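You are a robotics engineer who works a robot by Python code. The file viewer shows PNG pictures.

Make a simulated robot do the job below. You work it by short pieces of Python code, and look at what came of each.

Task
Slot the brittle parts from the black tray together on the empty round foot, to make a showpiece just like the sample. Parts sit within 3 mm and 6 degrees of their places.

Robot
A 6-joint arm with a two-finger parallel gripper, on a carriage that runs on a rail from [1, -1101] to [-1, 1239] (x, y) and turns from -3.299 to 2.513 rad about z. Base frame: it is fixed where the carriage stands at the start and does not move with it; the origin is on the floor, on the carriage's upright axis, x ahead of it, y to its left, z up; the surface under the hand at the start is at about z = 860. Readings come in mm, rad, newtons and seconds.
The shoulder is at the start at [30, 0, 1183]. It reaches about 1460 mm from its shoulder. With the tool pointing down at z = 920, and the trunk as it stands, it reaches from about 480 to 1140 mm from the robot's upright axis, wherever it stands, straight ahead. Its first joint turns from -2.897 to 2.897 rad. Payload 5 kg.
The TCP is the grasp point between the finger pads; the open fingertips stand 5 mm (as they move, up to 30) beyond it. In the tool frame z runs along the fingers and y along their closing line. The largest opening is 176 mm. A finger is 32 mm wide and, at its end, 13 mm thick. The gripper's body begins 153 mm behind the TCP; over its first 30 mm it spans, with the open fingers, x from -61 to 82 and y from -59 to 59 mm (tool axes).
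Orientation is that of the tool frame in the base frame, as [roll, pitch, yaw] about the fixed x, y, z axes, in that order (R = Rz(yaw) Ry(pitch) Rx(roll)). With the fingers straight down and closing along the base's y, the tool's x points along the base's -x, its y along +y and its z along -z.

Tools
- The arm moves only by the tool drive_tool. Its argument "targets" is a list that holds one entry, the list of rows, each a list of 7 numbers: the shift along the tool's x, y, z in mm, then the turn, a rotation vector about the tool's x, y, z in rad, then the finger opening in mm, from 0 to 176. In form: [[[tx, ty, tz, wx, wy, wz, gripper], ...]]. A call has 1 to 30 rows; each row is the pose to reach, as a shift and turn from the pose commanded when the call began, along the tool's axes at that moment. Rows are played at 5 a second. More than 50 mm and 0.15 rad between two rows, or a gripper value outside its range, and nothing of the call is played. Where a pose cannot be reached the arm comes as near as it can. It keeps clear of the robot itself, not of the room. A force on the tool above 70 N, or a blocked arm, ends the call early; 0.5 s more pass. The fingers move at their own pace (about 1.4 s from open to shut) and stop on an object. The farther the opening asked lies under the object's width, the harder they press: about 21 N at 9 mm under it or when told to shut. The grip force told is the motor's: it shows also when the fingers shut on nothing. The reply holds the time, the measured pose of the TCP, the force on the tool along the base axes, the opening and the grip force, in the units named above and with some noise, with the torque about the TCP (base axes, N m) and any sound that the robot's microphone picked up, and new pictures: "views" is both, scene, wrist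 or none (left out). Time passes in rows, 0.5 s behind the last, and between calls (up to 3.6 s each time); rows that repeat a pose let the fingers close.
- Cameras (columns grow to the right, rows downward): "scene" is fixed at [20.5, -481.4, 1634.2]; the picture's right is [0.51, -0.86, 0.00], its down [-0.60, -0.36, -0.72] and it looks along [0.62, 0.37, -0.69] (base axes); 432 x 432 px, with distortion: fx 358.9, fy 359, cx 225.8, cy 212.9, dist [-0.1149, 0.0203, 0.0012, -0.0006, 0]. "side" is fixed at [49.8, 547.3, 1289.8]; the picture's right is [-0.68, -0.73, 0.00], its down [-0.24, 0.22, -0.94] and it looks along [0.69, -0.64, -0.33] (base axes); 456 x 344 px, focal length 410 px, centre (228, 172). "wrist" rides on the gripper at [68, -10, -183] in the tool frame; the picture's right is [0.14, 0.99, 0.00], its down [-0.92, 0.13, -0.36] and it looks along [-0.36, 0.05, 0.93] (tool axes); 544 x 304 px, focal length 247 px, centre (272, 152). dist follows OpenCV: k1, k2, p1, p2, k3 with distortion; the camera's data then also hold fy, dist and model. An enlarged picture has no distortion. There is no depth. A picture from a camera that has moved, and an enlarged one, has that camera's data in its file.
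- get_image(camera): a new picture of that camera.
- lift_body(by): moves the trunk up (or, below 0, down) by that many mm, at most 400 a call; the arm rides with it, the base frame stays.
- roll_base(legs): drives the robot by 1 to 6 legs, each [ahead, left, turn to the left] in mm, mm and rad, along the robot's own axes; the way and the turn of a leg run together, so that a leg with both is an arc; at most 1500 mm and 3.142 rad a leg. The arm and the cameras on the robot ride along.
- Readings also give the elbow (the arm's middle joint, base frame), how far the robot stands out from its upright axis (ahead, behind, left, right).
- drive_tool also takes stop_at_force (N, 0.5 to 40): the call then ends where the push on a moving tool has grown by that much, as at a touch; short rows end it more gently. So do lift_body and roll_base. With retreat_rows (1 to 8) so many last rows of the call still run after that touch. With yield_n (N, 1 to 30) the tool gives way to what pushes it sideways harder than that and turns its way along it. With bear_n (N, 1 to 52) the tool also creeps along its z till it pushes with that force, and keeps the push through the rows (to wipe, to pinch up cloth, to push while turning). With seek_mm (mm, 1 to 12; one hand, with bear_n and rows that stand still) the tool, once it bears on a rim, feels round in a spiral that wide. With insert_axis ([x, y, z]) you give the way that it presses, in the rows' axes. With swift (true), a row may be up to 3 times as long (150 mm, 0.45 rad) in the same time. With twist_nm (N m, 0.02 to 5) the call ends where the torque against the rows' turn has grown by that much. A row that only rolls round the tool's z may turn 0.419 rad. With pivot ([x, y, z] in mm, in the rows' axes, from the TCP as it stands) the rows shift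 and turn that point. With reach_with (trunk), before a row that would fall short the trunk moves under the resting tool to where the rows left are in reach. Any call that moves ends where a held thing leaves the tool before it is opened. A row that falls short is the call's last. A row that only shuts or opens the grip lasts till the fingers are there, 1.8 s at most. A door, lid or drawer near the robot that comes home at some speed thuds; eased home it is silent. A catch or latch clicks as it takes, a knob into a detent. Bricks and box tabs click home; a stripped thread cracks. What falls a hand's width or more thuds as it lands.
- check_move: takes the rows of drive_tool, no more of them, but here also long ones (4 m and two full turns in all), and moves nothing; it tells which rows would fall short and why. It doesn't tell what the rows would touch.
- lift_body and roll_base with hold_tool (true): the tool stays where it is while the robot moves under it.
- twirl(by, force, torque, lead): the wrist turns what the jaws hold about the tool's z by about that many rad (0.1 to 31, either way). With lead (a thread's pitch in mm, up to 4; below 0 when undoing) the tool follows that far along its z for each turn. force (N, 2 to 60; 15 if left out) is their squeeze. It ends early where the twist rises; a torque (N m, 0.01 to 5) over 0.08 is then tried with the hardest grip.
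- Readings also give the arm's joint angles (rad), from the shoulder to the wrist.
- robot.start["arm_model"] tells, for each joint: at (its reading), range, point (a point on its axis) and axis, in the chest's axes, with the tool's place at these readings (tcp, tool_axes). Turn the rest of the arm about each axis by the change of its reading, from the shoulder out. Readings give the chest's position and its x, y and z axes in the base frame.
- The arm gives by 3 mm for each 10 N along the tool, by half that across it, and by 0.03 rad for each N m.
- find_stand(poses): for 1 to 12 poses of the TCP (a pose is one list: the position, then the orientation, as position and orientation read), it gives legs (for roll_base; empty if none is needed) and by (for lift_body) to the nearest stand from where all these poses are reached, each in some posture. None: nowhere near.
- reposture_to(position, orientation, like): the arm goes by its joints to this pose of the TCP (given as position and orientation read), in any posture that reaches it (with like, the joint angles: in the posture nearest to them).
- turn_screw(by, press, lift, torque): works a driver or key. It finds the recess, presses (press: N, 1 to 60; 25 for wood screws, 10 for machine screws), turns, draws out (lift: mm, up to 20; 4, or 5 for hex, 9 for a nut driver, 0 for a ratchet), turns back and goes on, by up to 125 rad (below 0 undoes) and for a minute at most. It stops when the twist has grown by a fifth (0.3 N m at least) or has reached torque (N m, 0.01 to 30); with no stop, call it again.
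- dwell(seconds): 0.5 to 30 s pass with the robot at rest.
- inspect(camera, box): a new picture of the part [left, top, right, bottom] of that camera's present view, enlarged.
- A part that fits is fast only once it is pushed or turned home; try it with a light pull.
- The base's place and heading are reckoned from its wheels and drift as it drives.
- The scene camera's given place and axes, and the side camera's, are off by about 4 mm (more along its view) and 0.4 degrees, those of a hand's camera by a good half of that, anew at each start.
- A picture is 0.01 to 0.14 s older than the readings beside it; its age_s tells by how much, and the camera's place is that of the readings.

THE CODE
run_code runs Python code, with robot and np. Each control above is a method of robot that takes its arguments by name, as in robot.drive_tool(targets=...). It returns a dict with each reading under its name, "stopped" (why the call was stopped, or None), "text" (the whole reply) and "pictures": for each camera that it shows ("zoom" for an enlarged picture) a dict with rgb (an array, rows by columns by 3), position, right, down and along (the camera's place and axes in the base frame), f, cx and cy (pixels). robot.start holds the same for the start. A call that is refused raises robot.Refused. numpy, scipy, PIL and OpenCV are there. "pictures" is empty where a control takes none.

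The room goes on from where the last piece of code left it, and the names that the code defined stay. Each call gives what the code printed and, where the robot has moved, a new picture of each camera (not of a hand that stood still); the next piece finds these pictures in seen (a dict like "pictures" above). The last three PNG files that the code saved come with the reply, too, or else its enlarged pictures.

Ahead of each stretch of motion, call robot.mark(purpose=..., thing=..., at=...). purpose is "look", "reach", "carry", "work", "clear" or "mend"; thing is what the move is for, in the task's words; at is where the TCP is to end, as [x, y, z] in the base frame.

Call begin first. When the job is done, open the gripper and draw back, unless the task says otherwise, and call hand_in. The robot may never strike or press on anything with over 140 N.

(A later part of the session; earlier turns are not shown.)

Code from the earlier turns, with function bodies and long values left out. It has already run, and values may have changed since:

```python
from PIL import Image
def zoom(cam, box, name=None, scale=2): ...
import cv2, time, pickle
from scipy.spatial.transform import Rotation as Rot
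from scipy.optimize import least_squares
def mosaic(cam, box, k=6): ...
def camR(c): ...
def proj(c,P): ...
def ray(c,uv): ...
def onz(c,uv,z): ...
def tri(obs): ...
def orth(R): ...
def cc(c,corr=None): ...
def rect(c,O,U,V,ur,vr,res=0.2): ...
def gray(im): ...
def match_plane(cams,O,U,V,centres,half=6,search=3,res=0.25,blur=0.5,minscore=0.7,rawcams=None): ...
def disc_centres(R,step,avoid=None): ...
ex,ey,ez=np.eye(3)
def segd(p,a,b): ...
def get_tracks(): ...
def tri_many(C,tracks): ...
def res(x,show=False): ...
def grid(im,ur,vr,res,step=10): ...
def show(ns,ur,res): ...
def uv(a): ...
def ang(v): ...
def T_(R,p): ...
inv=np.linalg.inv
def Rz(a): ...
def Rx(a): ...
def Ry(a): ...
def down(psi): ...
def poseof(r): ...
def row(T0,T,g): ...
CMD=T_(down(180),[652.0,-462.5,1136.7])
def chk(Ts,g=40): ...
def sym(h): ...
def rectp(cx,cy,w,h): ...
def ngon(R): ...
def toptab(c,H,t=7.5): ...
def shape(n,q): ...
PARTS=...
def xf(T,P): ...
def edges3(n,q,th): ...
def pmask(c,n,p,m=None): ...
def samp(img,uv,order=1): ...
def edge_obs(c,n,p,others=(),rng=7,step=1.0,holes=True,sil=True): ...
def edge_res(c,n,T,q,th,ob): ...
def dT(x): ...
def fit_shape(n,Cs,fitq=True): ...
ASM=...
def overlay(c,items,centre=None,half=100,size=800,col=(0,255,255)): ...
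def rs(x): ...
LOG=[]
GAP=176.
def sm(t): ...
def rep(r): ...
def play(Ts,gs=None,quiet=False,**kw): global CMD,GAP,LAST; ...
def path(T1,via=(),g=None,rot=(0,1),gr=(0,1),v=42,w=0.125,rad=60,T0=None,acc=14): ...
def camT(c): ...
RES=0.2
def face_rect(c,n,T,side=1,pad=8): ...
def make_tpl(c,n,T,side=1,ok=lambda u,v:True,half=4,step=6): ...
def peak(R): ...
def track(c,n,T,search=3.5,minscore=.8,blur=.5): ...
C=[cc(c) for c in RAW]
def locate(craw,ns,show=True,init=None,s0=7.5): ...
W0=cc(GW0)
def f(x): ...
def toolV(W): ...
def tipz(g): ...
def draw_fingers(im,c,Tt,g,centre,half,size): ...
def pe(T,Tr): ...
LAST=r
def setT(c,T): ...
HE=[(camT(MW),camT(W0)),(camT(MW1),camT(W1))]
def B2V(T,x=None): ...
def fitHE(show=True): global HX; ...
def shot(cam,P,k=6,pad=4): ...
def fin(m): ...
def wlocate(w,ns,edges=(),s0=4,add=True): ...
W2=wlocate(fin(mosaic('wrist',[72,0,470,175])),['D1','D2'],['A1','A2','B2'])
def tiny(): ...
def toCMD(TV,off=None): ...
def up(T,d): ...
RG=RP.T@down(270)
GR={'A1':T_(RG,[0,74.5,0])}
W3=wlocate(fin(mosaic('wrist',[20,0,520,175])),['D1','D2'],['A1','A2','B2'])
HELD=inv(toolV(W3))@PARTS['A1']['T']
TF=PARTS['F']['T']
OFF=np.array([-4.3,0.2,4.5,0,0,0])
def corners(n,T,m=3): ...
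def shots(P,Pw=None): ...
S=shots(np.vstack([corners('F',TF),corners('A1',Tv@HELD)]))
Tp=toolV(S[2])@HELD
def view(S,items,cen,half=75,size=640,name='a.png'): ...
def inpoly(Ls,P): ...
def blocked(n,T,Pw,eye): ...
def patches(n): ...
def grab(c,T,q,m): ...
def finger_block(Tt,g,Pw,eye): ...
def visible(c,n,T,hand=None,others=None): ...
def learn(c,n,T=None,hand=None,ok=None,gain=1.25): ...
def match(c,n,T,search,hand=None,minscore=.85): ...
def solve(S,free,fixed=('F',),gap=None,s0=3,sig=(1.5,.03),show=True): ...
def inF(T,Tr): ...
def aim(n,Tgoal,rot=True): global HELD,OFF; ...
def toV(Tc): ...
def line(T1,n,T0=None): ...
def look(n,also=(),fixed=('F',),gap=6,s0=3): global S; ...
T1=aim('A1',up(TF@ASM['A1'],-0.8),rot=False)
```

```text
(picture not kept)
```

```python
CMD=T_(T1[:3,:3],np.r_[T1[:2,3],955.6])
def play(Ts,gs=None,quiet=False,**kw):
    global CMD,GAP,LAST
    if gs is None: gs=GAP
    gs=np.broadcast_to(gs,len(Ts))
    for i in range(0,len(Ts),30):
        rows=[row(CMD,T,g) for T,g in zip(Ts[i:i+30],gs[i:i+30])]
        r=robot.drive_tool(targets=[rows],**kw); e0=np.array(LAST['position'])-CMD[:3,3]; LAST=r; GAP=rows[-1][6]
        if r['stopped']:
            W=[CMD]+list(Ts[i:i+30]); D=[T for a,b in zip(W,W[1:]) for T in line(b,10,a)]
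            CMD=min(D,key=lambda T:np.linalg.norm(T[:3,3]+e0-r['position'])).copy(); break
        CMD=Ts[i:i+30][-1].copy()
    LOG.append((CMD.copy(),r)); rep(r); print('  err',pe(poseof(r),CMD),r.get('mean force'),r['joint angles'],len(Ts))
    return r
GR['B1']=T_(RG,[-24,69.5-20+27,0])
OFF=np.array([-3.1,-3,5,-.1,0,-.2]); Tg=toCMD(PARTS['B1']['T']@GR['B1'])
robot.mark(purpose='clear',thing='big plate with tabs',at=up(CMD,40)[:3,3].tolist())
r=play([CMD,CMD],22)
robot.mark(purpose='reach',thing='big cross plate',at=Tg[:3,3].tolist())
Ts,gs=path(Tg,via=[CMD[:3,3]+[0,0,75],Tg[:3,3]+[0,0,80]],rot=(.12,.8),rad=40,acc=9)
r=play(Ts,gs)
def atgrasp(n,fixed,gap):
    global S,OFF,HELD
    S=[shot('scene',corners(n,PARTS[n]['T'])),shot('side',corners(n,PARTS[n]['T'])),shot('wrist',np.vstack([corners(k,PARTS[k]['T']) for k in fixed+(n,)]))]
    solve(S,{},fixed+(n,),gap,4); tiny(); OFF=pe(toolV(S[2]),CMD); HELD=inv(toolV(S[2]))@PARTS[n]['T']
    print('tool vs wanted',pe(toolV(S[2]),PARTS[n]['T']@GR[n]),'off',OFF); HE.append((S[2]['TB'],camT(S[2]))); fitHE(False)
def recheck(ns):
    P=np.vstack([corners(k,PARTS[k]['T']) for k in ns]); S2=[shot('scene',P),shot('side',P)]; tiny()
    Tn=solve(S2,{k:PARTS[k]['T'] for k in ns},())
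    for k in ns: print(k,'vs place',inF(Tn[k],PARTS['F']['T']@ASM[k]))
    return S2
atgrasp('B1',('D1','D2','A2','B2'),22); S2=recheck(['A1'])
```

```text
{'clock': 19.3, 'position': [507.2, -471.4, 955.2], 'orientation': [3.137, 0.001, 2.865], 'force': [1.1, -0.2, 0.3], 'ft_torque': [-0.02, 0.01, -0.01], 'finger_gap': 22.0, 'grasp_force': 0.1, 'stopped': None} []
  err [ 0.55 -2.13 -0.4   0.2  -0.09  0.08] [-0.41, -0.09, -0.06] [0.778, 0.459, 0.0, 1.967, 0.005, 0.716, -0.506] 2
{'clock': 25.2, 'position': [559.1, 105.8, 943.1], 'orientation': [3.14, 0.001, -1.563], 'force': [-0.8, 0.0, -0.4], 'ft_torque': [0.02, -0.06, 0.03], 'finger_gap': 22.0, 'grasp_force': 0.1, 'stopped': None} []
  err [ 0.54 -0.94  2.73 -0.04  0.09  0.13] None [-0.195, 0.332, 0.0, 2.257, 0.002, 0.553, -1.384] 27
wrist/D2:10(0.22) wrist/A2:34(0.34) wrist/B2:32(0.31) wrist/B1:11(0.87)
tool vs wanted [-0.39  0.46  0.87 -0.04  0.08  0.21] off [-3.49 -2.54  5.87 -0.14  0.08  0.01]
scene/A1:17(0.26) side/A1:97(0.09)
A1 vs place [-0.22  0.13  0.3  -0.14 -0.02  0.  ]
at 25 s; pictures: scene, wrist, side, t.png
```

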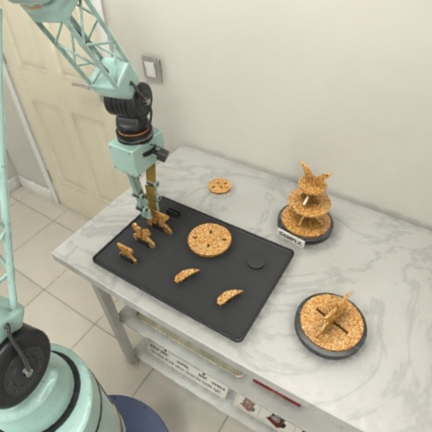

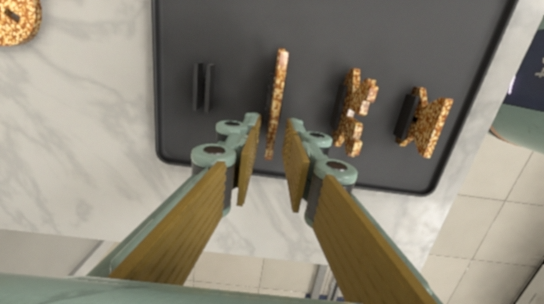

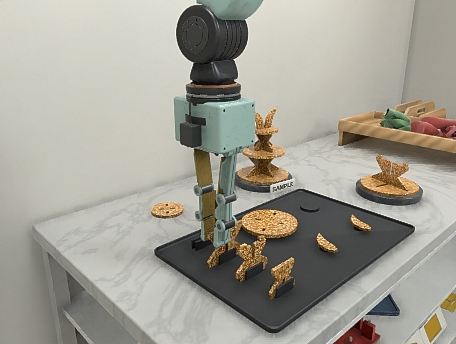

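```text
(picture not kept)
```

```python
print([learn(c,'A1') for c in S2])
def pick_carry(n,thing,hover,off,lift=(2,7,15,26),close=1.0,h1=110,h2=35,rot=(.2,.85),corr=None,**kw):
    global OFF,HELD
    Tc=CMD.copy()
    if corr is not None: Tc[:3,3]+=corr; HELD=inv(toV(Tc))@PARTS[n]['T']
    r=play([Tc,Tc,Tc] if corr is not None else [Tc],close)
    assert r['grasp_force']>5
    OFF=np.array(off,float); Th=toCMD(up(PARTS['F']['T']@ASM[n],hover)@inv(HELD))
    robot.mark(purpose='carry',thing=thing,at=Th[:3,3].tolist())
    pre=[up(CMD,d) for d in lift]
    Ts,gs=path(Th,via=[CMD[:3,3]+[0,0,h1],Th[:3,3]+[0,0,h2]],T0=pre[-1],rot=rot,rad=45,acc=10,**kw)
    return play(pre+Ts)
ASM['B1']=ASM['B1']@T_(Ry(180),[0,0,0]); print(ang((TF@ASM['B1']@GR['B1'])[:3,0]))
r=pick_carry('B1','big cross plate',69.5+6,[-3.3,0,5,.15,.15,0],corr=[.4,0,0])
look('B1',also=('A1',))
view(S,[(k,PARTS[k]['T']) for k in('A1','B1')],TF[:3,3]+[0,0,75])
```

```text
[15, 42]
-105.72849627597473
{'clock': 26.3, 'position': [560.2, 104.9, 940.6], 'orientation': [3.14, 0.001, -1.563], 'force': [0.1, -0.2, -0.1], 'ft_torque': [0.02, 0.0, 0.04], 'finger_gap': 6.4, 'grasp_force': 20.2, 'stopped': None} []
  err [ 1.24 -1.84  0.23 -0.04  0.09  0.13] [0.1, -0.08, 0.19] [-0.195, 0.335, 0.0, 2.255, 0.003, 0.552, -1.384] 3
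{'clock': 31.6, 'position': [515.2, -448.1, 1032.7], 'orientation': [-3.136, -0.004, -1.835], 'force': [0.2, -0.1, 0.0], 'ft_torque': [-0.01, 0.02, 0.01], 'finger_gap': 6.4, 'grasp_force': 19.9, 'stopped': None} []
  err [ 0.35 -1.74  0.5  -0.14 -0.19  0.38] None [0.744, 0.37, 0.0, 1.925, -0.002, 0.841, -2.047] 24
scene/B1:53(0.12) scene/A1:20(0.32) side/B1:38(0.08) side/A1:113(0.06) wrist/F:59(0.19) wrist/B1:8(0.73) wrist/A1:11(0.54)
B1 vs place [ 0.79 -2.13 74.33 -0.31  0.08  0.46]
A1 vs place [-0.21  0.13  0.29 -0.11  0.01 -0.04]
moved vs expected [ 0.79 -2.13 -1.17 -0.31  0.08  0.46]  slip [ 0.65  0.32 -1.07 -0.4   0.13 -0.33]  off [-3.03 -1.37  2.68 -0.11 -0.11  0.13]
at 32 s; pictures: scene, wrist, side, t.png, a.png
```

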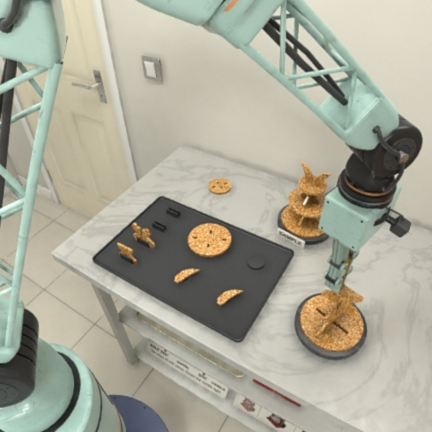

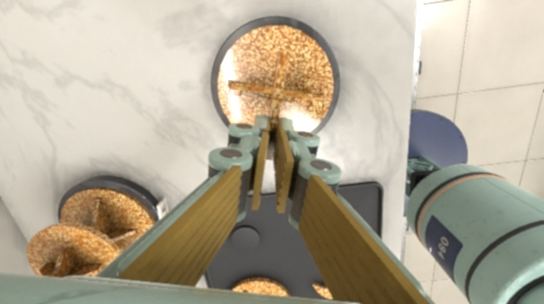

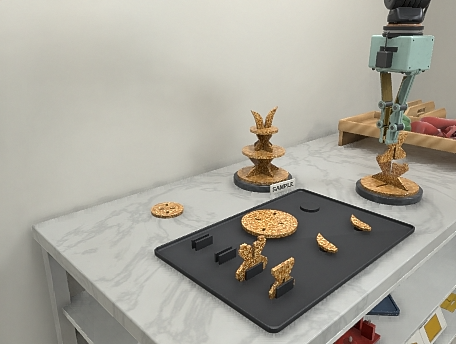

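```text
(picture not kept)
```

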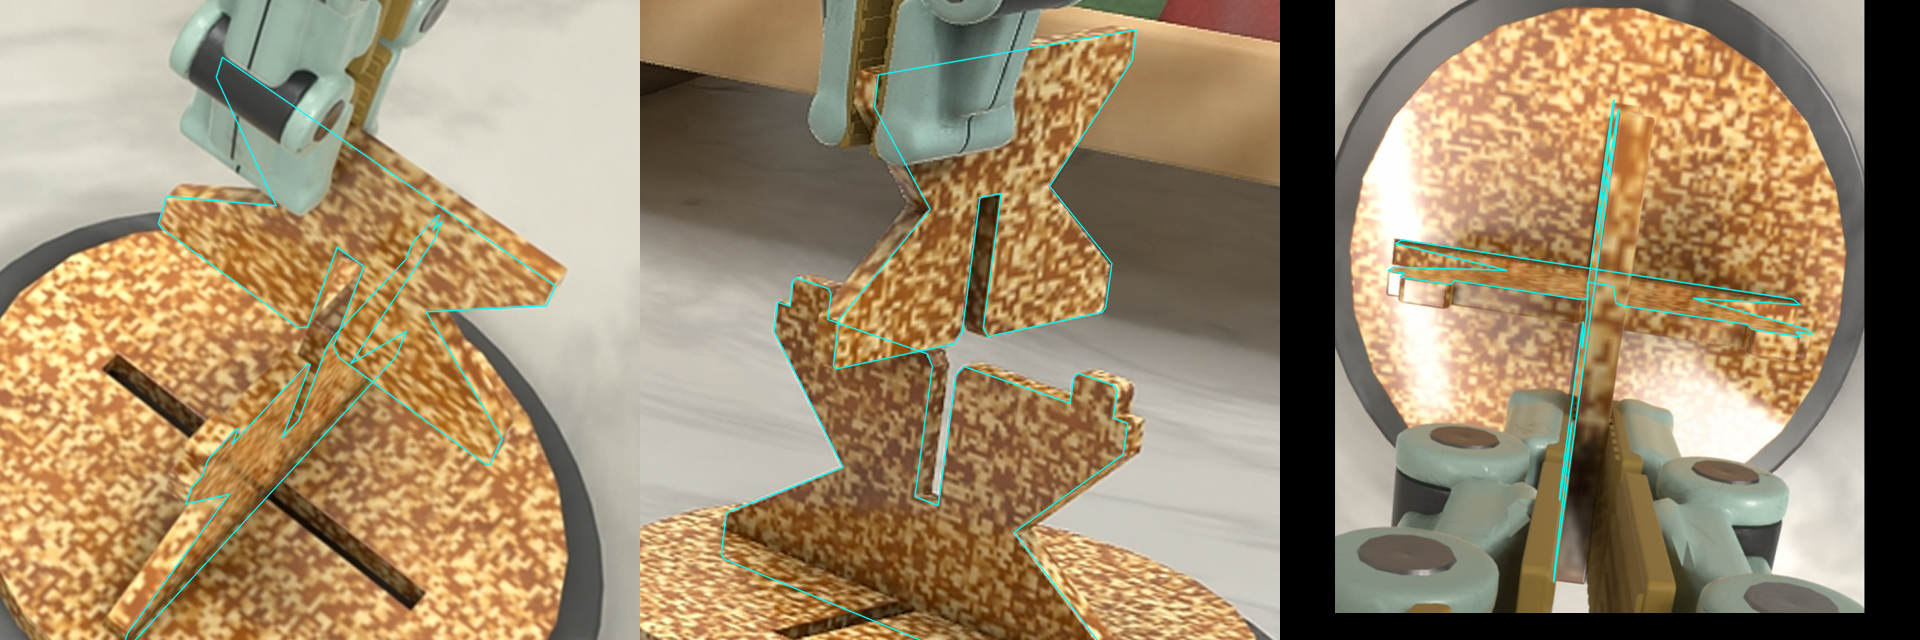

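```python
def goal(n,h=0,d=(0,0),yaw=0): return up(PARTS['F']['T']@T_(Rz(yaw),[d[0],d[1],0])@ASM[n],h)
r=play(line(aim('B1',goal('B1',69.5,(-.15,.15))),4),stop_at_force=4); look('B1',also=('A1',))
```

```text
{'clock': 32.7, 'position': [516.5, -446.0, 1028.8], 'orientation': [-3.137, -0.004, -1.847], 'force': [-0.1, -0.6, 0.1], 'ft_torque': [0.0, -0.02, 0.01], 'finger_gap': 6.4, 'grasp_force': 19.8, 'stopped': None} []
  err [ 1.96 -1.67  1.29 -0.4   0.04  0.16] None [0.742, 0.372, 0.0, 1.93, 0.0, 0.834, -2.037] 4
scene/B1:50(0.13) scene/A1:17(0.32) side/B1:38(0.08) side/A1:108(0.07) wrist/F:59(0.17) wrist/B1:8(0.57) wrist/A1:9(0.45)
B1 vs place [ 0.04 -0.24 70.56 -0.25  0.12 -0.07]
A1 vs place [-0.18  0.12  0.27 -0.09 -0.02 -0.03]
moved vs expected [ 0.19 -0.39  1.06 -0.25  0.12 -0.07]  slip [ 0.05 -0.03 -0.01  0.04  0.03  0.02]  off [-2.67 -1.53  3.63 -0.27  0.1   0.09]
at 33 s; pictures: scene, wrist, side, t.png
```

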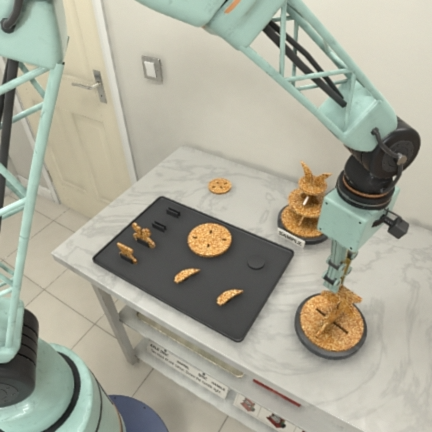

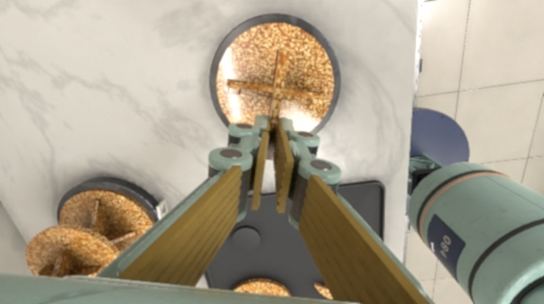

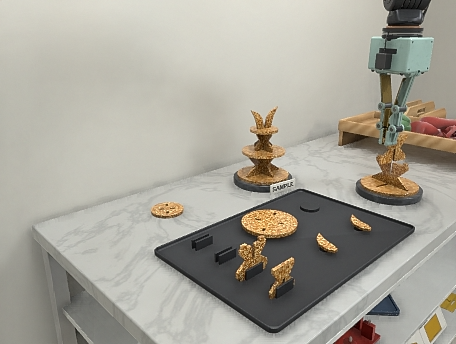

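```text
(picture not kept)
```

```python
Ta=aim('B1',goal('B1',64,(-.1,.1)),rot=False); Tb=aim('B1',goal('B1',11,(-.1,.1)),rot=False)
r=play(line(Ta,4)+line(Tb,16,Ta),stop_at_force=4); look('B1',also=('A1',))
```

```text
{'clock': 37.1, 'position': [516.4, -445.5, 968.6], 'orientation': [-3.137, -0.004, -1.847], 'force': [0.5, 0.1, -0.8], 'ft_torque': [0.01, -0.05, 0.0], 'finger_gap': 6.4, 'grasp_force': 19.7, 'stopped': None} []
  err [ 1.9  -1.54  0.65 -0.4   0.04  0.16] None [0.742, 0.431, 0.0, 1.986, -0.002, 0.719, -2.037] 20
scene/B1:40(0.15) scene/A1:21(0.25) side/B1:17(0.16) side/A1:55(0.11) wrist/F:47(0.24) wrist/B1:8(0.64) wrist/A1:12(0.78)
B1 vs place [-0.17  0.03 11.49 -0.25  0.15 -0.11]
A1 vs place [-0.38  0.06  0.26 -0.11  0.02 -0.  ]
moved vs expected [-0.07 -0.07  0.49 -0.    0.03 -0.04]  slip [-0.02 -0.01  0.04  0.01 -0.01  0.05]  off [-2.73 -1.59  4.16 -0.28  0.14  0.1 ]
at 37 s; pictures: scene, wrist, side, t.png
```

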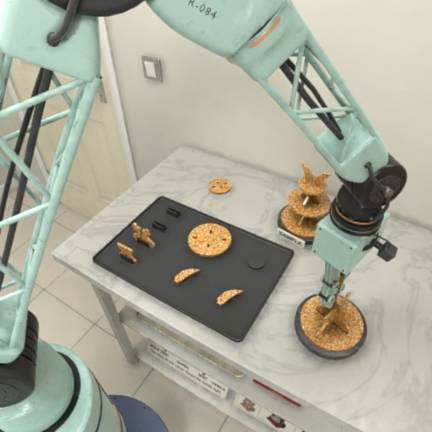

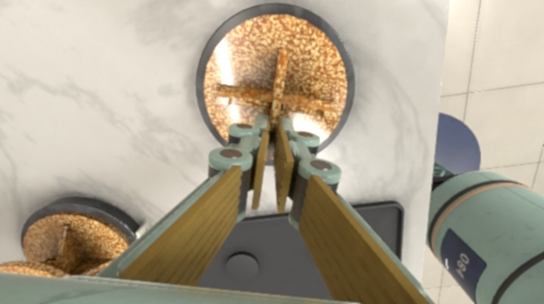

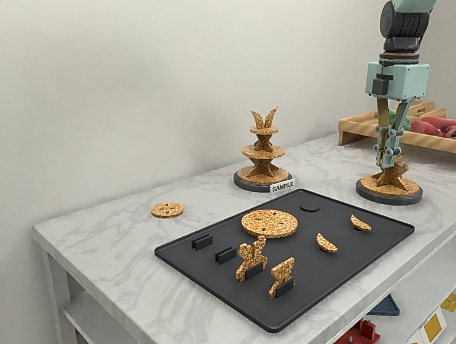

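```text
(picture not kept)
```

```python
r=play(line(aim('B1',goal('B1',-.8,(0,.05)),rot=False),11),stop_at_force=4); look('B1',also=('A1',))
```

```text
{'clock': 38.5, 'position': [514.9, -445.3, 965.5], 'orientation': [-3.135, -0.004, -1.847], 'force': [0.2, 0.0, 0.6], 'ft_torque': [0.03, 0.03, 0.02], 'finger_gap': 6.4, 'grasp_force': 20.2, 'stopped': "stopped in row 4: the force on the tool changed by as much as was asked; the commanded pose now lies on the row's line, as far along as the tool got"} []
  err [ 0.36 -1.33  0.68 -0.43 -0.07  0.16] None [0.742, 0.433, 0.0, 1.99, 0.0, 0.712, -2.037] 11
scene/B1:39(0.14) scene/A1:20(0.22) side/B1:16(0.16) side/A1:54(0.10) wrist/F:50(0.24) wrist/B1:8(0.57) wrist/A1:13(0.85)
B1 vs place [-0.77  0.43  8.37 -0.23  0.21 -0.08]
A1 vs place [-0.62  0.12  0.26 -0.35  0.03  0.06]
moved vs expected [-0.64  0.4   0.    0.02  0.06  0.02]  slip [ 0.02  0.08  0.07 -0.09  0.02 -0.02]  off [-3.2  -1.08  4.25 -0.24  0.1   0.1 ]
at 38 s; pictures: scene, wrist, side, t.png
```

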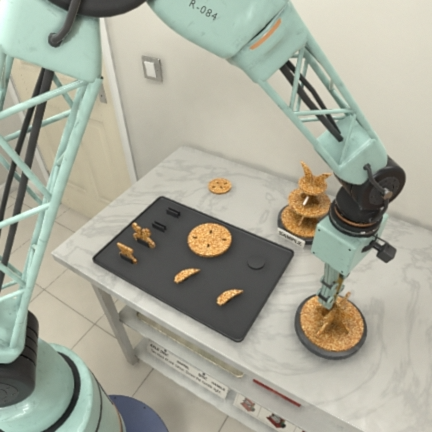

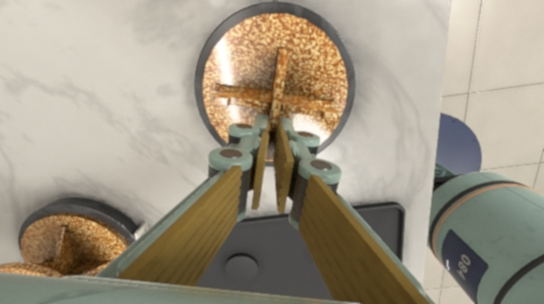

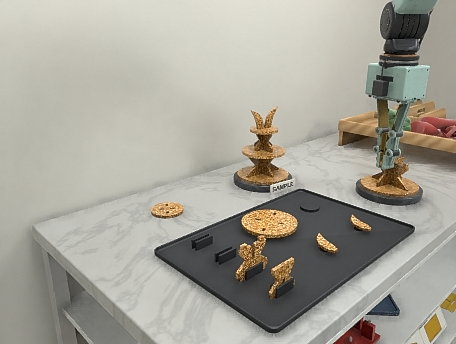

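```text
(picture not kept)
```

```python
r=play(line(aim('B1',goal('B1',8.3,(0.05,.05)),rot=False),2),stop_at_force=4); look('B1',also=('A1',))
```

```text
{'clock': 39.4, 'position': [515.6, -445.5, 967.5], 'orientation': [-3.138, -0.003, -1.847], 'force': [-0.3, -0.2, 0.2], 'ft_torque': [0.01, 0.02, -0.01], 'finger_gap': 6.4, 'grasp_force': 19.8, 'stopped': None} []
  err [ 0.37 -0.94  2.74 -0.33  0.08  0.16] None [0.742, 0.435, 0.0, 1.986, -0.002, 0.716, -2.035] 2
scene/B1:39(0.12) scene/A1:22(0.24) side/B1:17(0.15) side/A1:53(0.11) wrist/F:52(0.27) wrist/B1:8(0.91) wrist/A1:13(0.80)
B1 vs place [ 0.76  0.14  8.98 -0.18  0.21 -0.13]
A1 vs place [ 0.42  0.15  0.26 -0.36 -0.02  0.04]
moved vs expected [ 0.71  0.09  0.68  0.04  0.01 -0.04]  slip [-0.08 -0.09 -0.29  0.08 -0.07  0.01]  off [-2.48 -1.25  4.63 -0.24  0.19  0.06]
at 39 s; pictures: scene, wrist, side, t.png
```

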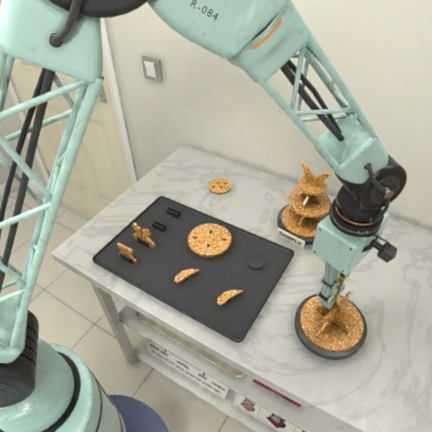

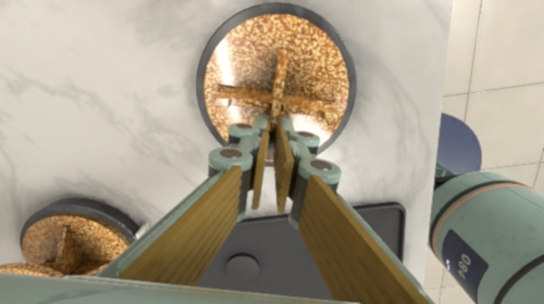

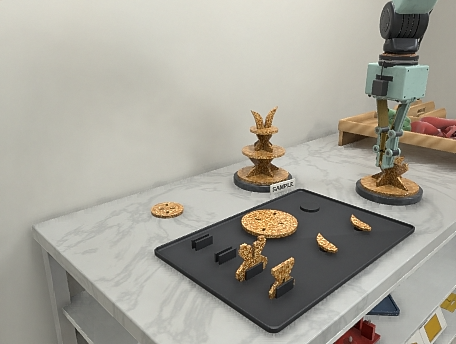

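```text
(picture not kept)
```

```python
Ts=[aim('B1',goal('B1',h,(x,.1)),rot=False) for h,x in((8.5,.55),(8.0,.35),(7.5,.2),(7,.1),(6,.1),(4.5,.1),(3,.1),(1.8,.1),(.8,.1),(0,.1),(-.7,.1))]
r=play(Ts,stop_at_force=5); look('B1',also=('A1',))
```

```text
{'clock': 41.7, 'position': [515.2, -445.4, 958.3], 'orientation': [-3.141, 0.003, -1.847], 'force': [1.1, 1.4, 1.9], 'ft_torque': [0.01, 0.01, 0.01], 'finger_gap': 6.4, 'grasp_force': 19.3, 'stopped': None} []
  err [ 0.62 -0.98  3.23  0.05  0.15  0.16] None [0.745, 0.445, 0.0, 1.991, 0.005, 0.707, -2.044] 11
scene/B1:35(0.16) scene/A1:18(0.22) side/B1:10(0.14) side/A1:51(0.10) wrist/F:52(0.25) wrist/B1:8(0.51) wrist/A1:15(1.08)
B1 vs place [-0.44  0.28  0.22  0.12 -0.11 -0.11]
A1 vs place [-0.58  0.12  0.25 -0.13  0.01  0.06]
moved vs expected [-0.54  0.18  0.92  0.3  -0.33  0.02]  slip [ 0.11 -0.38  0.28  0.46  0.09  0.07]  off [-3.29 -1.25  6.    0.17  0.21  0.15]
at 42 s; pictures: scene, wrist, side, t.png
```

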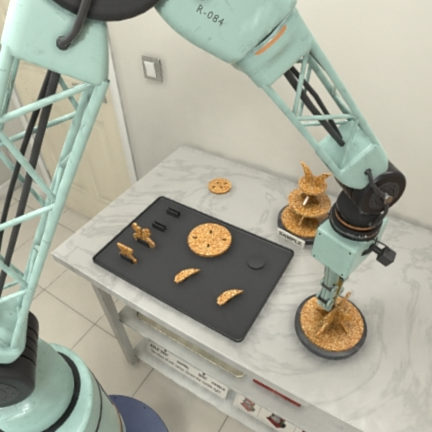

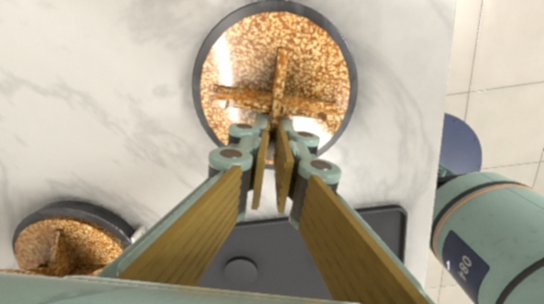

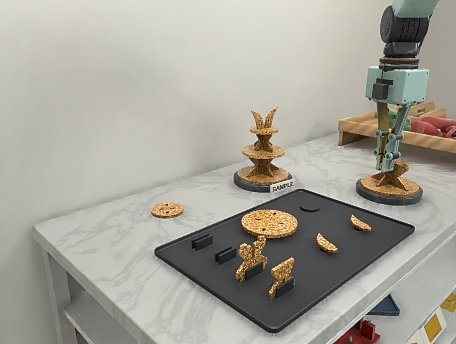

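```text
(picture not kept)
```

```python
GR['D1']=T_(down(-82.5),[0,0,13.0])
OFF=np.array([-3.3,-2.2,4.8,-.1,0,0]); Tg=toCMD(PARTS['D1']['T']@GR['D1']); print(ang(Tg[:3,0]),Tg[:3,3],tipz(122.5),tipz(140))
robot.mark(purpose='clear',thing='big cross plate',at=up(CMD,40)[:3,3].tolist())
r=play([CMD],22)
robot.mark(purpose='reach',thing='big disc',at=Tg[:3,3].tolist())
Ts,gs=path(Tg,via=[CMD[:3,3]+[0,0,75],Tg[:3,3]+[0,0,100]],rot=(.15,.78),g=138,gr=(.15,.6),rad=40,acc=8)
r=play(Ts,gs)
atgrasp('D1',('A2','H1'),138); S2=recheck(['A1','B1'])
```

```text
-147.42020297589914 [588.94 -77.38 888.7 ] 20.243961644003946 16.008919139987313
{'clock': 42.5, 'position': [516.1, -444.8, 957.3], 'orientation': [-3.141, 0.001, -1.847], 'force': [-0.2, 0.2, -0.3], 'ft_torque': [0.01, -0.02, -0.04], 'finger_gap': 22.0, 'grasp_force': 0.1, 'stopped': None} []
  err [ 1.52 -0.38  2.23 -0.06  0.18  0.16] [0.43, -0.12, 1.12] [0.744, 0.447, 0.0, 1.991, 0.003, 0.705, -2.042] 1
{'clock': 46.5, 'position': [590.5, -78.4, 890.2], 'orientation': [3.14, -0.003, -2.575], 'force': [-0.4, -0.7, 0.7], 'ft_torque': [0.04, 0.03, 0.04], 'finger_gap': 138.6, 'grasp_force': 0.1, 'stopped': None} []
  err [ 1.56 -1.02  1.5  -0.12  0.19 -0.12] None [0.141, 0.435, 0.0, 2.241, 0.0, 0.469, -0.707] 18
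wrist/A2:25(0.32) wrist/D1:128(0.27)
tool vs wanted [-1.25  0.17  0.61 -0.08  0.33 -0.11] off [-4.55 -2.03  5.41 -0.18  0.33 -0.11]
scene/A1:18(0.22) scene/B1:57(0.15) side/A1:69(0.08) side/B1:39(0.13)
A1 vs place [-0.57  0.13  0.27 -0.12 -0.01  0.05]
B1 vs place [-0.36  0.24  0.28  0.02  0.09 -0.05]
at 47 s; pictures: scene, wrist, side, t.png
```

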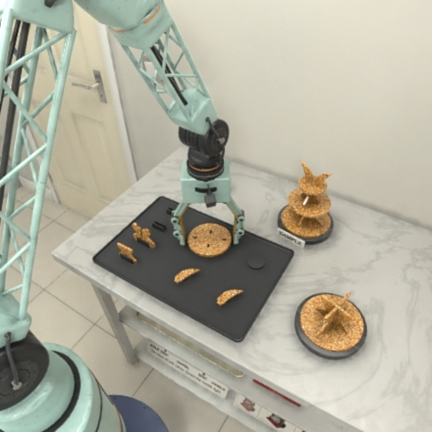

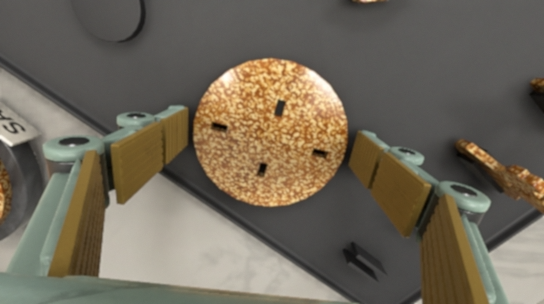

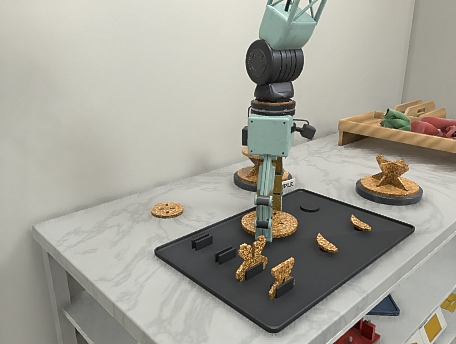

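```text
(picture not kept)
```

```python
print([learn(c,'B1') for c in S2],learn(S[2],'D1',hand=(toolV(S[2]),138),gain=9))
r=play([CMD],118.5); print(r['grasp_force'],r['finger_gap'])
assert r['grasp_force']>7
def carry(n,thing,hover,off,lift=(2,7,15,26),h1=110,h2=35,rot=(.2,.85),d=(0,0),**kw):
    global OFF
    OFF=np.array(off,float); Th=toCMD(goal(n,hover,d)@inv(HELD))
    robot.mark(purpose='carry',thing=thing,at=Th[:3,3].tolist())
    pre=[up(CMD,d) for d in lift]
    Ts,gs=path(Th,via=[CMD[:3,3]+[0,0,h1],Th[:3,3]+[0,0,h2]],T0=pre[-1],rot=rot,rad=45,acc=10,**kw)
    return play(pre+Ts)
HELD[1,3]=0
r=carry('D1','big disc',12,[-3.0,-1.3,4.5,-.1,.1,.1],lift=(3,11),h1=130,d=(-.5,.25))
look('D1',also=('A1',),gap=122)
view(S,[(k,PARTS[k]['T']) for k in('A1','D1')],TF[:3,3]+[0,0,75])
```

```text
[23, 12] 0
{'clock': 47.3, 'position': [590.4, -78.5, 890.5], 'orientation': [-3.141, -0.003, -2.575], 'force': [0.2, 0.4, 0.0], 'ft_torque': [0.0, -0.03, 0.0], 'finger_gap': 122.5, 'grasp_force': 9.4, 'stopped': None} []
  err [ 1.46 -1.12  1.8  -0.22  0.13 -0.12] [-0.12, -0.23, 0.1] [0.14, 0.433, 0.0, 2.241, -0.002, 0.468, -0.705] 1
9.4 122.5
{'clock': 51.8, 'position': [509.7, -472.3, 978.2], 'orientation': [-3.141, -0.004, -1.718], 'force': [-0.4, 1.0, -1.6], 'ft_torque': [-0.01, 0.0, 0.0], 'finger_gap': 122.5, 'grasp_force': 8.6, 'stopped': None} []
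  err [ 2.32 -3.12 -0.74 -0.03 -0.05  0.01] None [0.777, 0.436, 0.0, 1.946, -0.003, 0.757, -2.199] 20
scene/D1:62(0.14) scene/A1:3(0.18) side/D1:120(0.15) side/A1:55(0.10) wrist/F:1(1.75) wrist/D1:113(0.27)
D1 vs place [ 0.53 -0.5  11.9  -0.14  0.4  -0.08]
A1 vs place [-0.63  0.19  0.29 -0.08 -0.01 -0.03]
moved vs expected [ 1.03 -0.75 -0.1  -0.14  0.4  -0.08]  slip [-0.08  0.04  0.07 -0.38  0.07  0.01]  off [-2.18 -2.38  4.47 -0.11  0.14  0.04]
at 52 s; pictures: scene, wrist, side, t.png, a.png
```

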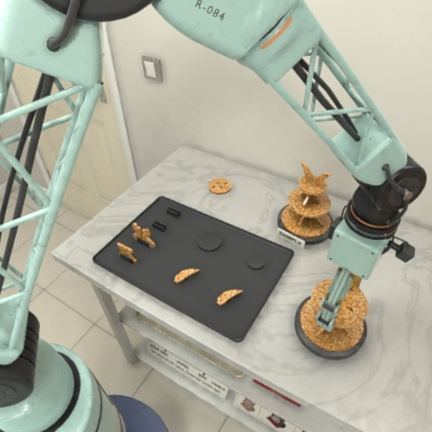

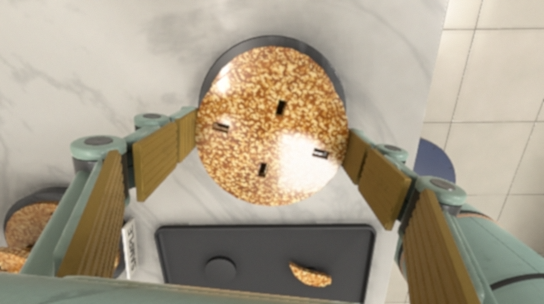

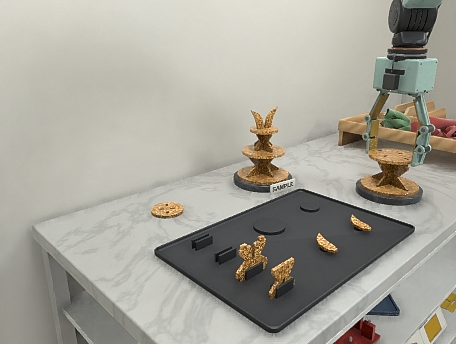

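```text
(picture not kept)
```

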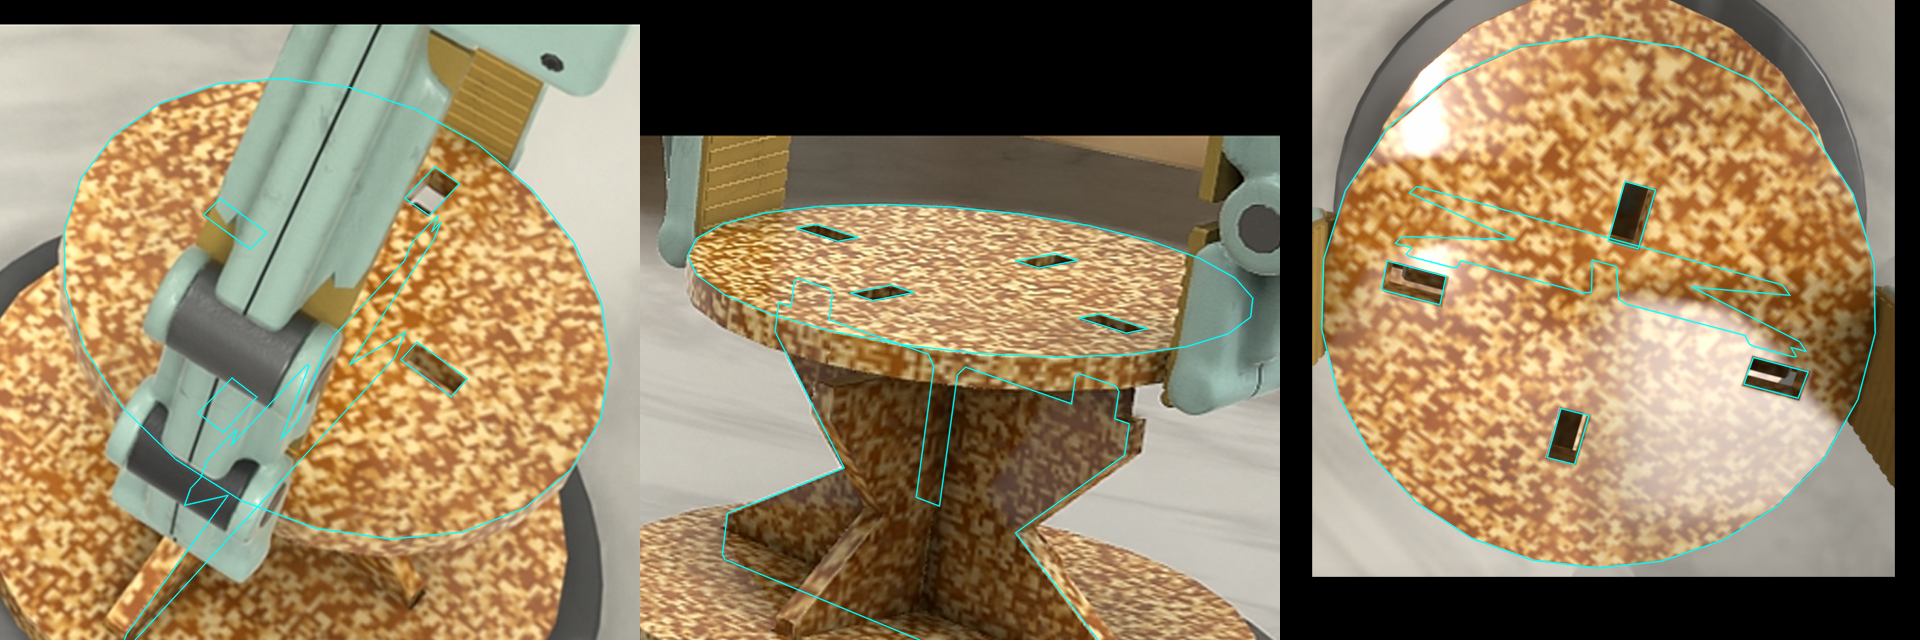

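```python
r=play(line(aim('D1',goal('D1',8.9,(-.5,.28)),rot=False),3),stop_at_force=4); look('D1',also=('A1',),fixed=(),gap=122)
```

```text
{'clock': 52.9, 'position': [508.7, -470.9, 977.6], 'orientation': [-3.141, -0.004, -1.718], 'force': [1.1, -0.1, -0.4], 'ft_torque': [-0.02, 0.04, 0.01], 'finger_gap': 122.5, 'grasp_force': 8.6, 'stopped': None} []
  err [ 2.1  -2.76  1.67 -0.03 -0.05  0.01] None [0.777, 0.436, 0.0, 1.951, -0.002, 0.752, -2.201] 3
scene/D1:63(0.12) scene/A1:2(0.33) side/D1:121(0.16) side/A1:50(0.10) wrist/D1:113(0.29)
D1 vs place [-0.81  0.12 10.01 -0.13  0.31 -0.09]
A1 vs place [-0.64  0.2   0.28 -0.1  -0.01 -0.  ]
moved vs expected [-0.31 -0.16  1.11  0.02 -0.09 -0.01]  slip [-0.01  0.01  0.01  0.02 -0.03  0.  ]  off [-2.54 -2.45  5.6  -0.15  0.07  0.03]
at 53 s; pictures: scene, wrist, side, t.png
```

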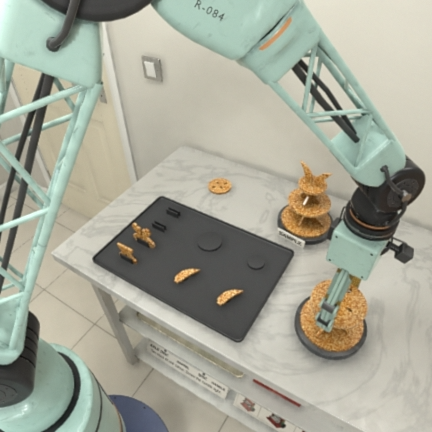

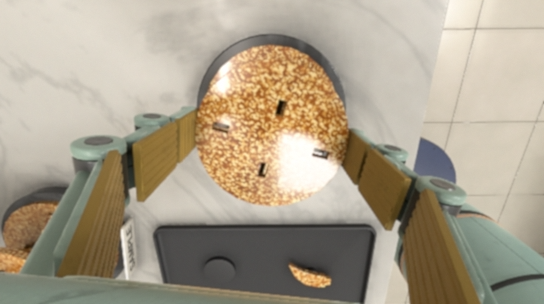

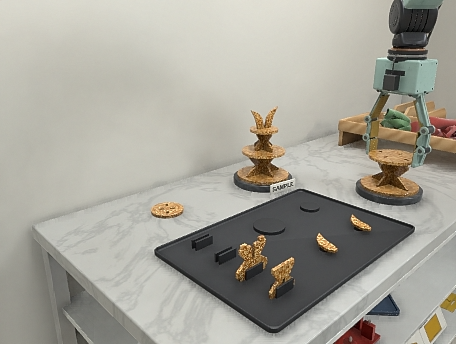

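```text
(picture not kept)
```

```python
Ts=[aim('D1',goal('D1',h,(-.55,.25)),rot=False) for h in(9,8,7,6,4.8,3.4,2.2,1.2,.3,-.5)]
r=play(Ts,stop_at_force=4); look('D1',also=('A1',),fixed=(),gap=122)
```

```text
{'clock': 54.1, 'position': [508.1, -470.6, 974.7], 'orientation': [-3.141, -0.004, -1.718], 'force': [-0.4, 0.1, 1.3], 'ft_torque': [-0.03, -0.05, 0.03], 'finger_gap': 122.5, 'grasp_force': 8.6, 'stopped': "stopped in row 4: the force on the tool changed by as much as was asked; the commanded pose now lies on the row's line, as far along as the tool got"} []
  err [ 1.21 -2.51  1.68 -0.03 -0.05  0.01] None [0.777, 0.438, 0.0, 1.955, -0.002, 0.747, -2.199] 10
scene/D1:63(0.12) scene/A1:2(0.32) side/D1:120(0.17) side/A1:49(0.11) wrist/D1:115(0.27)
D1 vs place [-0.8   0.7   7.9  -0.18  0.27 -0.1 ]
A1 vs place [-0.62  0.16  0.3  -0.1   0.    0.  ]
moved vs expected [-0.25  0.45  0.8  -0.05 -0.03 -0.01]  slip [ 0.   -0.   -0.02 -0.01  0.04  0.  ]  off [-2.67 -1.94  6.37 -0.17  0.05  0.02]
at 54 s; pictures: scene, wrist, side, t.png
```

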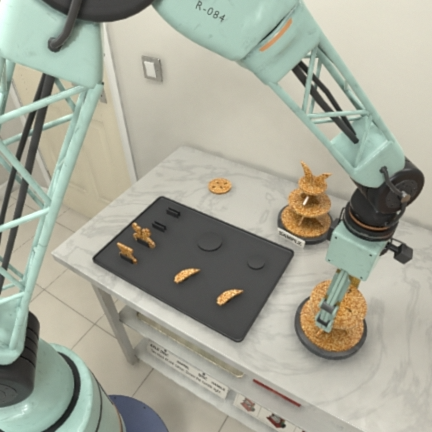

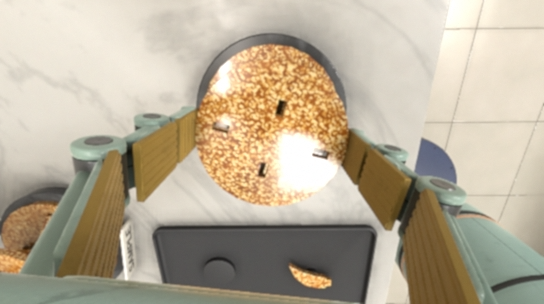

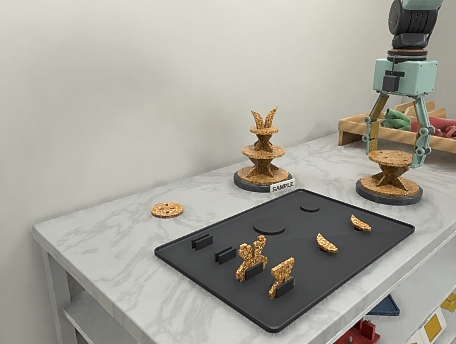

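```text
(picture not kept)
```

```python
Ts=[aim('D1',goal('D1',h,(-.7,y)),rot=False) for h,y in((7.9,.45),(7.7,.25),(7.3,.15),(6.7,.15),(5.8,.2),(4.6,.25),(3.4,.25),(2.2,.25),(1.2,.25),(.4,.25),(-.3,.25))]
r=play(Ts,stop_at_force=4.5); look('D1',also=('A1',),fixed=(),gap=122)
```

```text
{'clock': 56.0, 'position': [507.9, -470.6, 974.5], 'orientation': [-3.135, -0.005, -1.717], 'force': [0.0, -0.4, 0.9], 'ft_torque': [-0.01, -0.03, -0.03], 'finger_gap': 122.5, 'grasp_force': 8.6, 'stopped': "stopped in row 7: the force on the tool changed by as much as was asked; the commanded pose now lies on the row's line, as far along as the tool got"} []
  err [ 1.   -2.48  1.48 -0.14 -0.39  0.07] None [0.777, 0.436, 0.0, 1.957, 0.0, 0.74, -2.203] 11
scene/D1:62(0.12) scene/A1:2(0.33) side/D1:120(0.15) side/A1:48(0.10) wrist/D1:107(0.29)
D1 vs place [-0.93  0.71  7.71 -0.36  0.03 -0.1 ]
A1 vs place [-0.6   0.17  0.28 -0.05 -0.02  0.02]
moved vs expected [-0.13  0.03 -0.19 -0.19 -0.25  0.01]  slip [-0.02  0.01 -0.01 -0.02  0.13 -0.  ]  off [-2.84 -1.86  6.17 -0.3  -0.18  0.03]
at 56 s; pictures: scene, wrist, side, t.png
```

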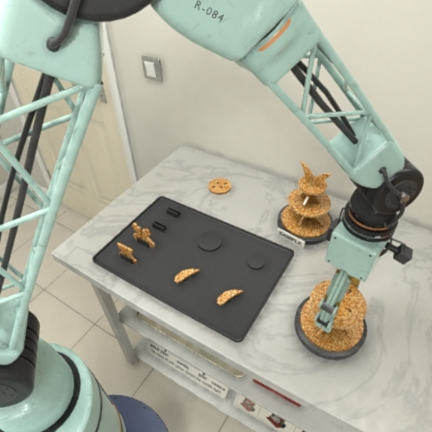

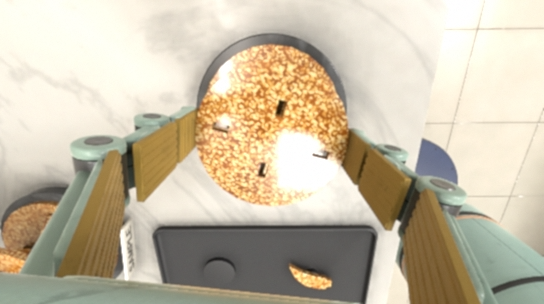

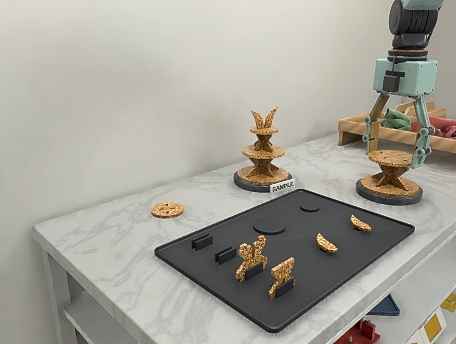

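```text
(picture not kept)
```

```python
Ts=[aim('D1',goal('D1',h,(x,y)),rot=False) for h,x,y in((8.3,-.85,.55),(8.5,-.7,.2))]
r=play(Ts); look('D1',also=('A1',),fixed=(),gap=122)
Image.fromarray(np.hstack([overlay(S[2],[],xf(PARTS['D1']['T'],[x,0,0]),12,500) for x in(42,-42)])).save('a.png')
```

```text
{'clock': 56.7, 'position': [508.1, -470.5, 976.9], 'orientation': [-3.136, -0.004, -1.718], 'force': [-0.5, -1.0, -0.7], 'ft_torque': [0.01, -0.01, -0.03], 'finger_gap': 122.5, 'grasp_force': 8.6, 'stopped': None} []
  err [ 1.12 -1.83  3.08 -0.08 -0.34  0.01] None [0.777, 0.435, 0.0, 1.957, 0.0, 0.744, -2.201] 2
scene/D1:62(0.12) scene/A1:2(0.33) side/D1:120(0.14) side/A1:48(0.10) wrist/D1:113(0.30)
D1 vs place [-0.8   0.68  9.16 -0.37  0.04 -0.1 ]
A1 vs place [-0.61  0.17  0.28 -0.12 -0.01  0.02]
moved vs expected [-0.1   0.48  0.66 -0.01  0.01 -0.  ]  slip [-0.   -0.    0.01  0.01  0.   -0.  ]  off [-2.8  -1.37  6.85 -0.3  -0.16  0.02]
at 57 s; pictures: scene, wrist, side, t.png, a.png
```

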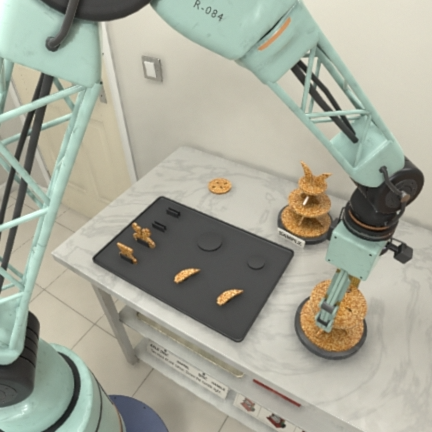

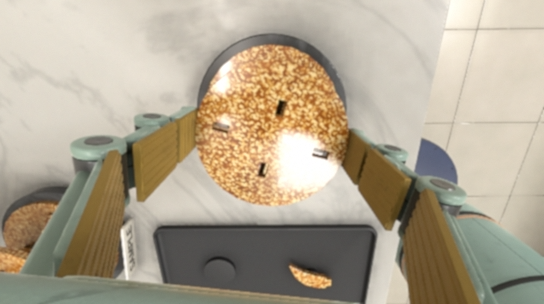

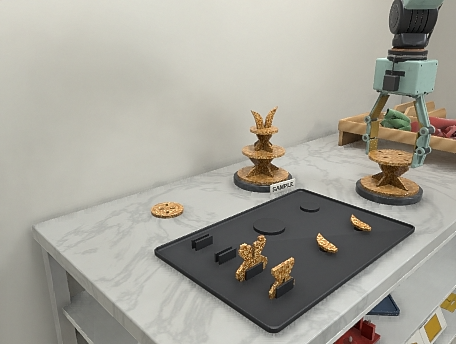

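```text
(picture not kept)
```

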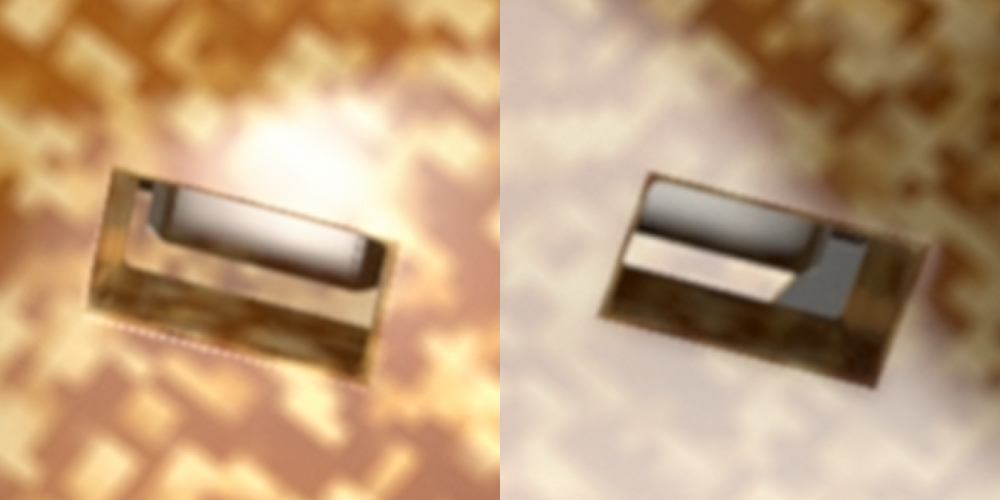

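```python
r=play([aim('D1',goal('D1',8.7,(-.25,.3)),rot=False)]); look('D1',also=('A1',),fixed=(),gap=122)
```

```text
{'clock': 57.3, 'position': [508.7, -471.9, 975.1], 'orientation': [-3.136, -0.002, -1.718], 'force': [0.0, -0.3, -0.8], 'ft_torque': [0.04, 0.02, -0.02], 'finger_gap': 122.5, 'grasp_force': 8.6, 'stopped': None} []
  err [ 1.3  -2.71  1.75  0.04 -0.35  0.01] None [0.778, 0.438, 0.0, 1.953, 0.0, 0.744, -2.203] 1
scene/D1:63(0.12) scene/A1:2(0.32) side/D1:119(0.15) side/A1:48(0.10) wrist/D1:112(0.28)
D1 vs place [ 0.1  -0.11  7.46 -0.32  0.11 -0.09]
A1 vs place [-0.61  0.18  0.28 -0.12 -0.02  0.03]
moved vs expected [ 0.35 -0.41 -1.24  0.04  0.07  0.01]  slip [-0.   -0.   -0.    0.01 -0.    0.  ]  off [-2.55 -1.87  5.61 -0.24 -0.09  0.03]
at 57 s; pictures: scene, wrist, side, t.png
```

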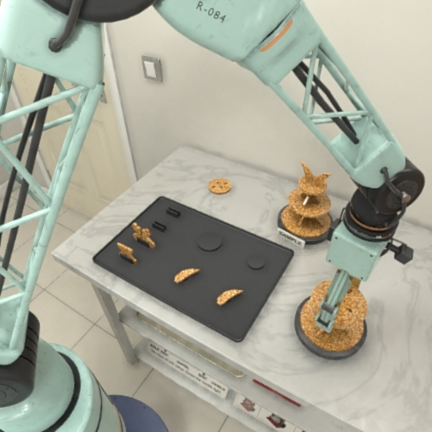

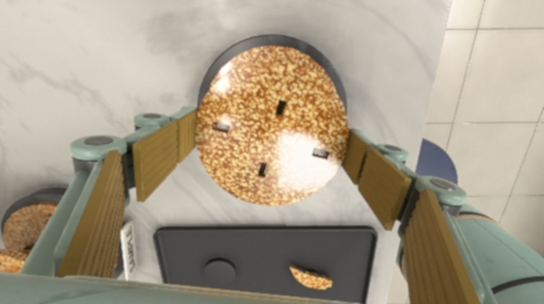

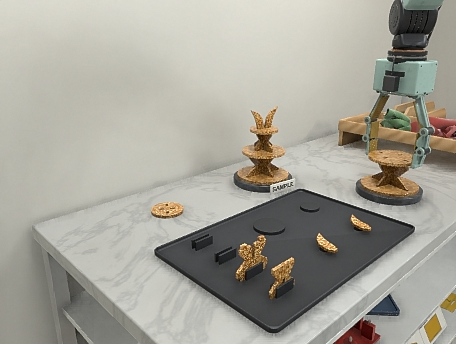

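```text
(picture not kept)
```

```python
Ts=[aim('D1',goal('D1',h,(-.1,.0)),rot=False) for h in(6.3,5,3.6,2.3,1.2,.3,-.5)]
r=play(Ts,stop_at_force=4.5); look('D1',also=('A1',),fixed=(),gap=122)
```

```text
{'clock': 59.2, 'position': [508.3, -470.1, 969.4], 'orientation': [-3.136, -0.004, -1.718], 'force': [0.0, 0.2, -1.6], 'ft_torque': [-0.01, 0.0, 0.01], 'finger_gap': 122.5, 'grasp_force': 8.7, 'stopped': None} []
  err [ 1.07 -1.07  4.01 -0.08 -0.34  0.01] None [0.777, 0.443, 0.0, 1.963, 0.0, 0.728, -2.201] 7
scene/D1:61(0.13) scene/A1:2(0.26) side/D1:121(0.14) side/A1:36(0.12) wrist/D1:111(0.27)
D1 vs place [-1.03  0.85  1.27 -0.36  0.04 -0.1 ]
A1 vs place [-0.73  0.22  0.34 -0.4  -0.04 -0.03]
moved vs expected [-0.93  0.85  1.77 -0.04 -0.07 -0.01]  slip [-0.    0.    0.01 -0.02  0.   -0.  ]  off [-3.23 -0.79  7.39 -0.29 -0.16  0.03]
at 59 s; pictures: scene, wrist, side, t.png
```

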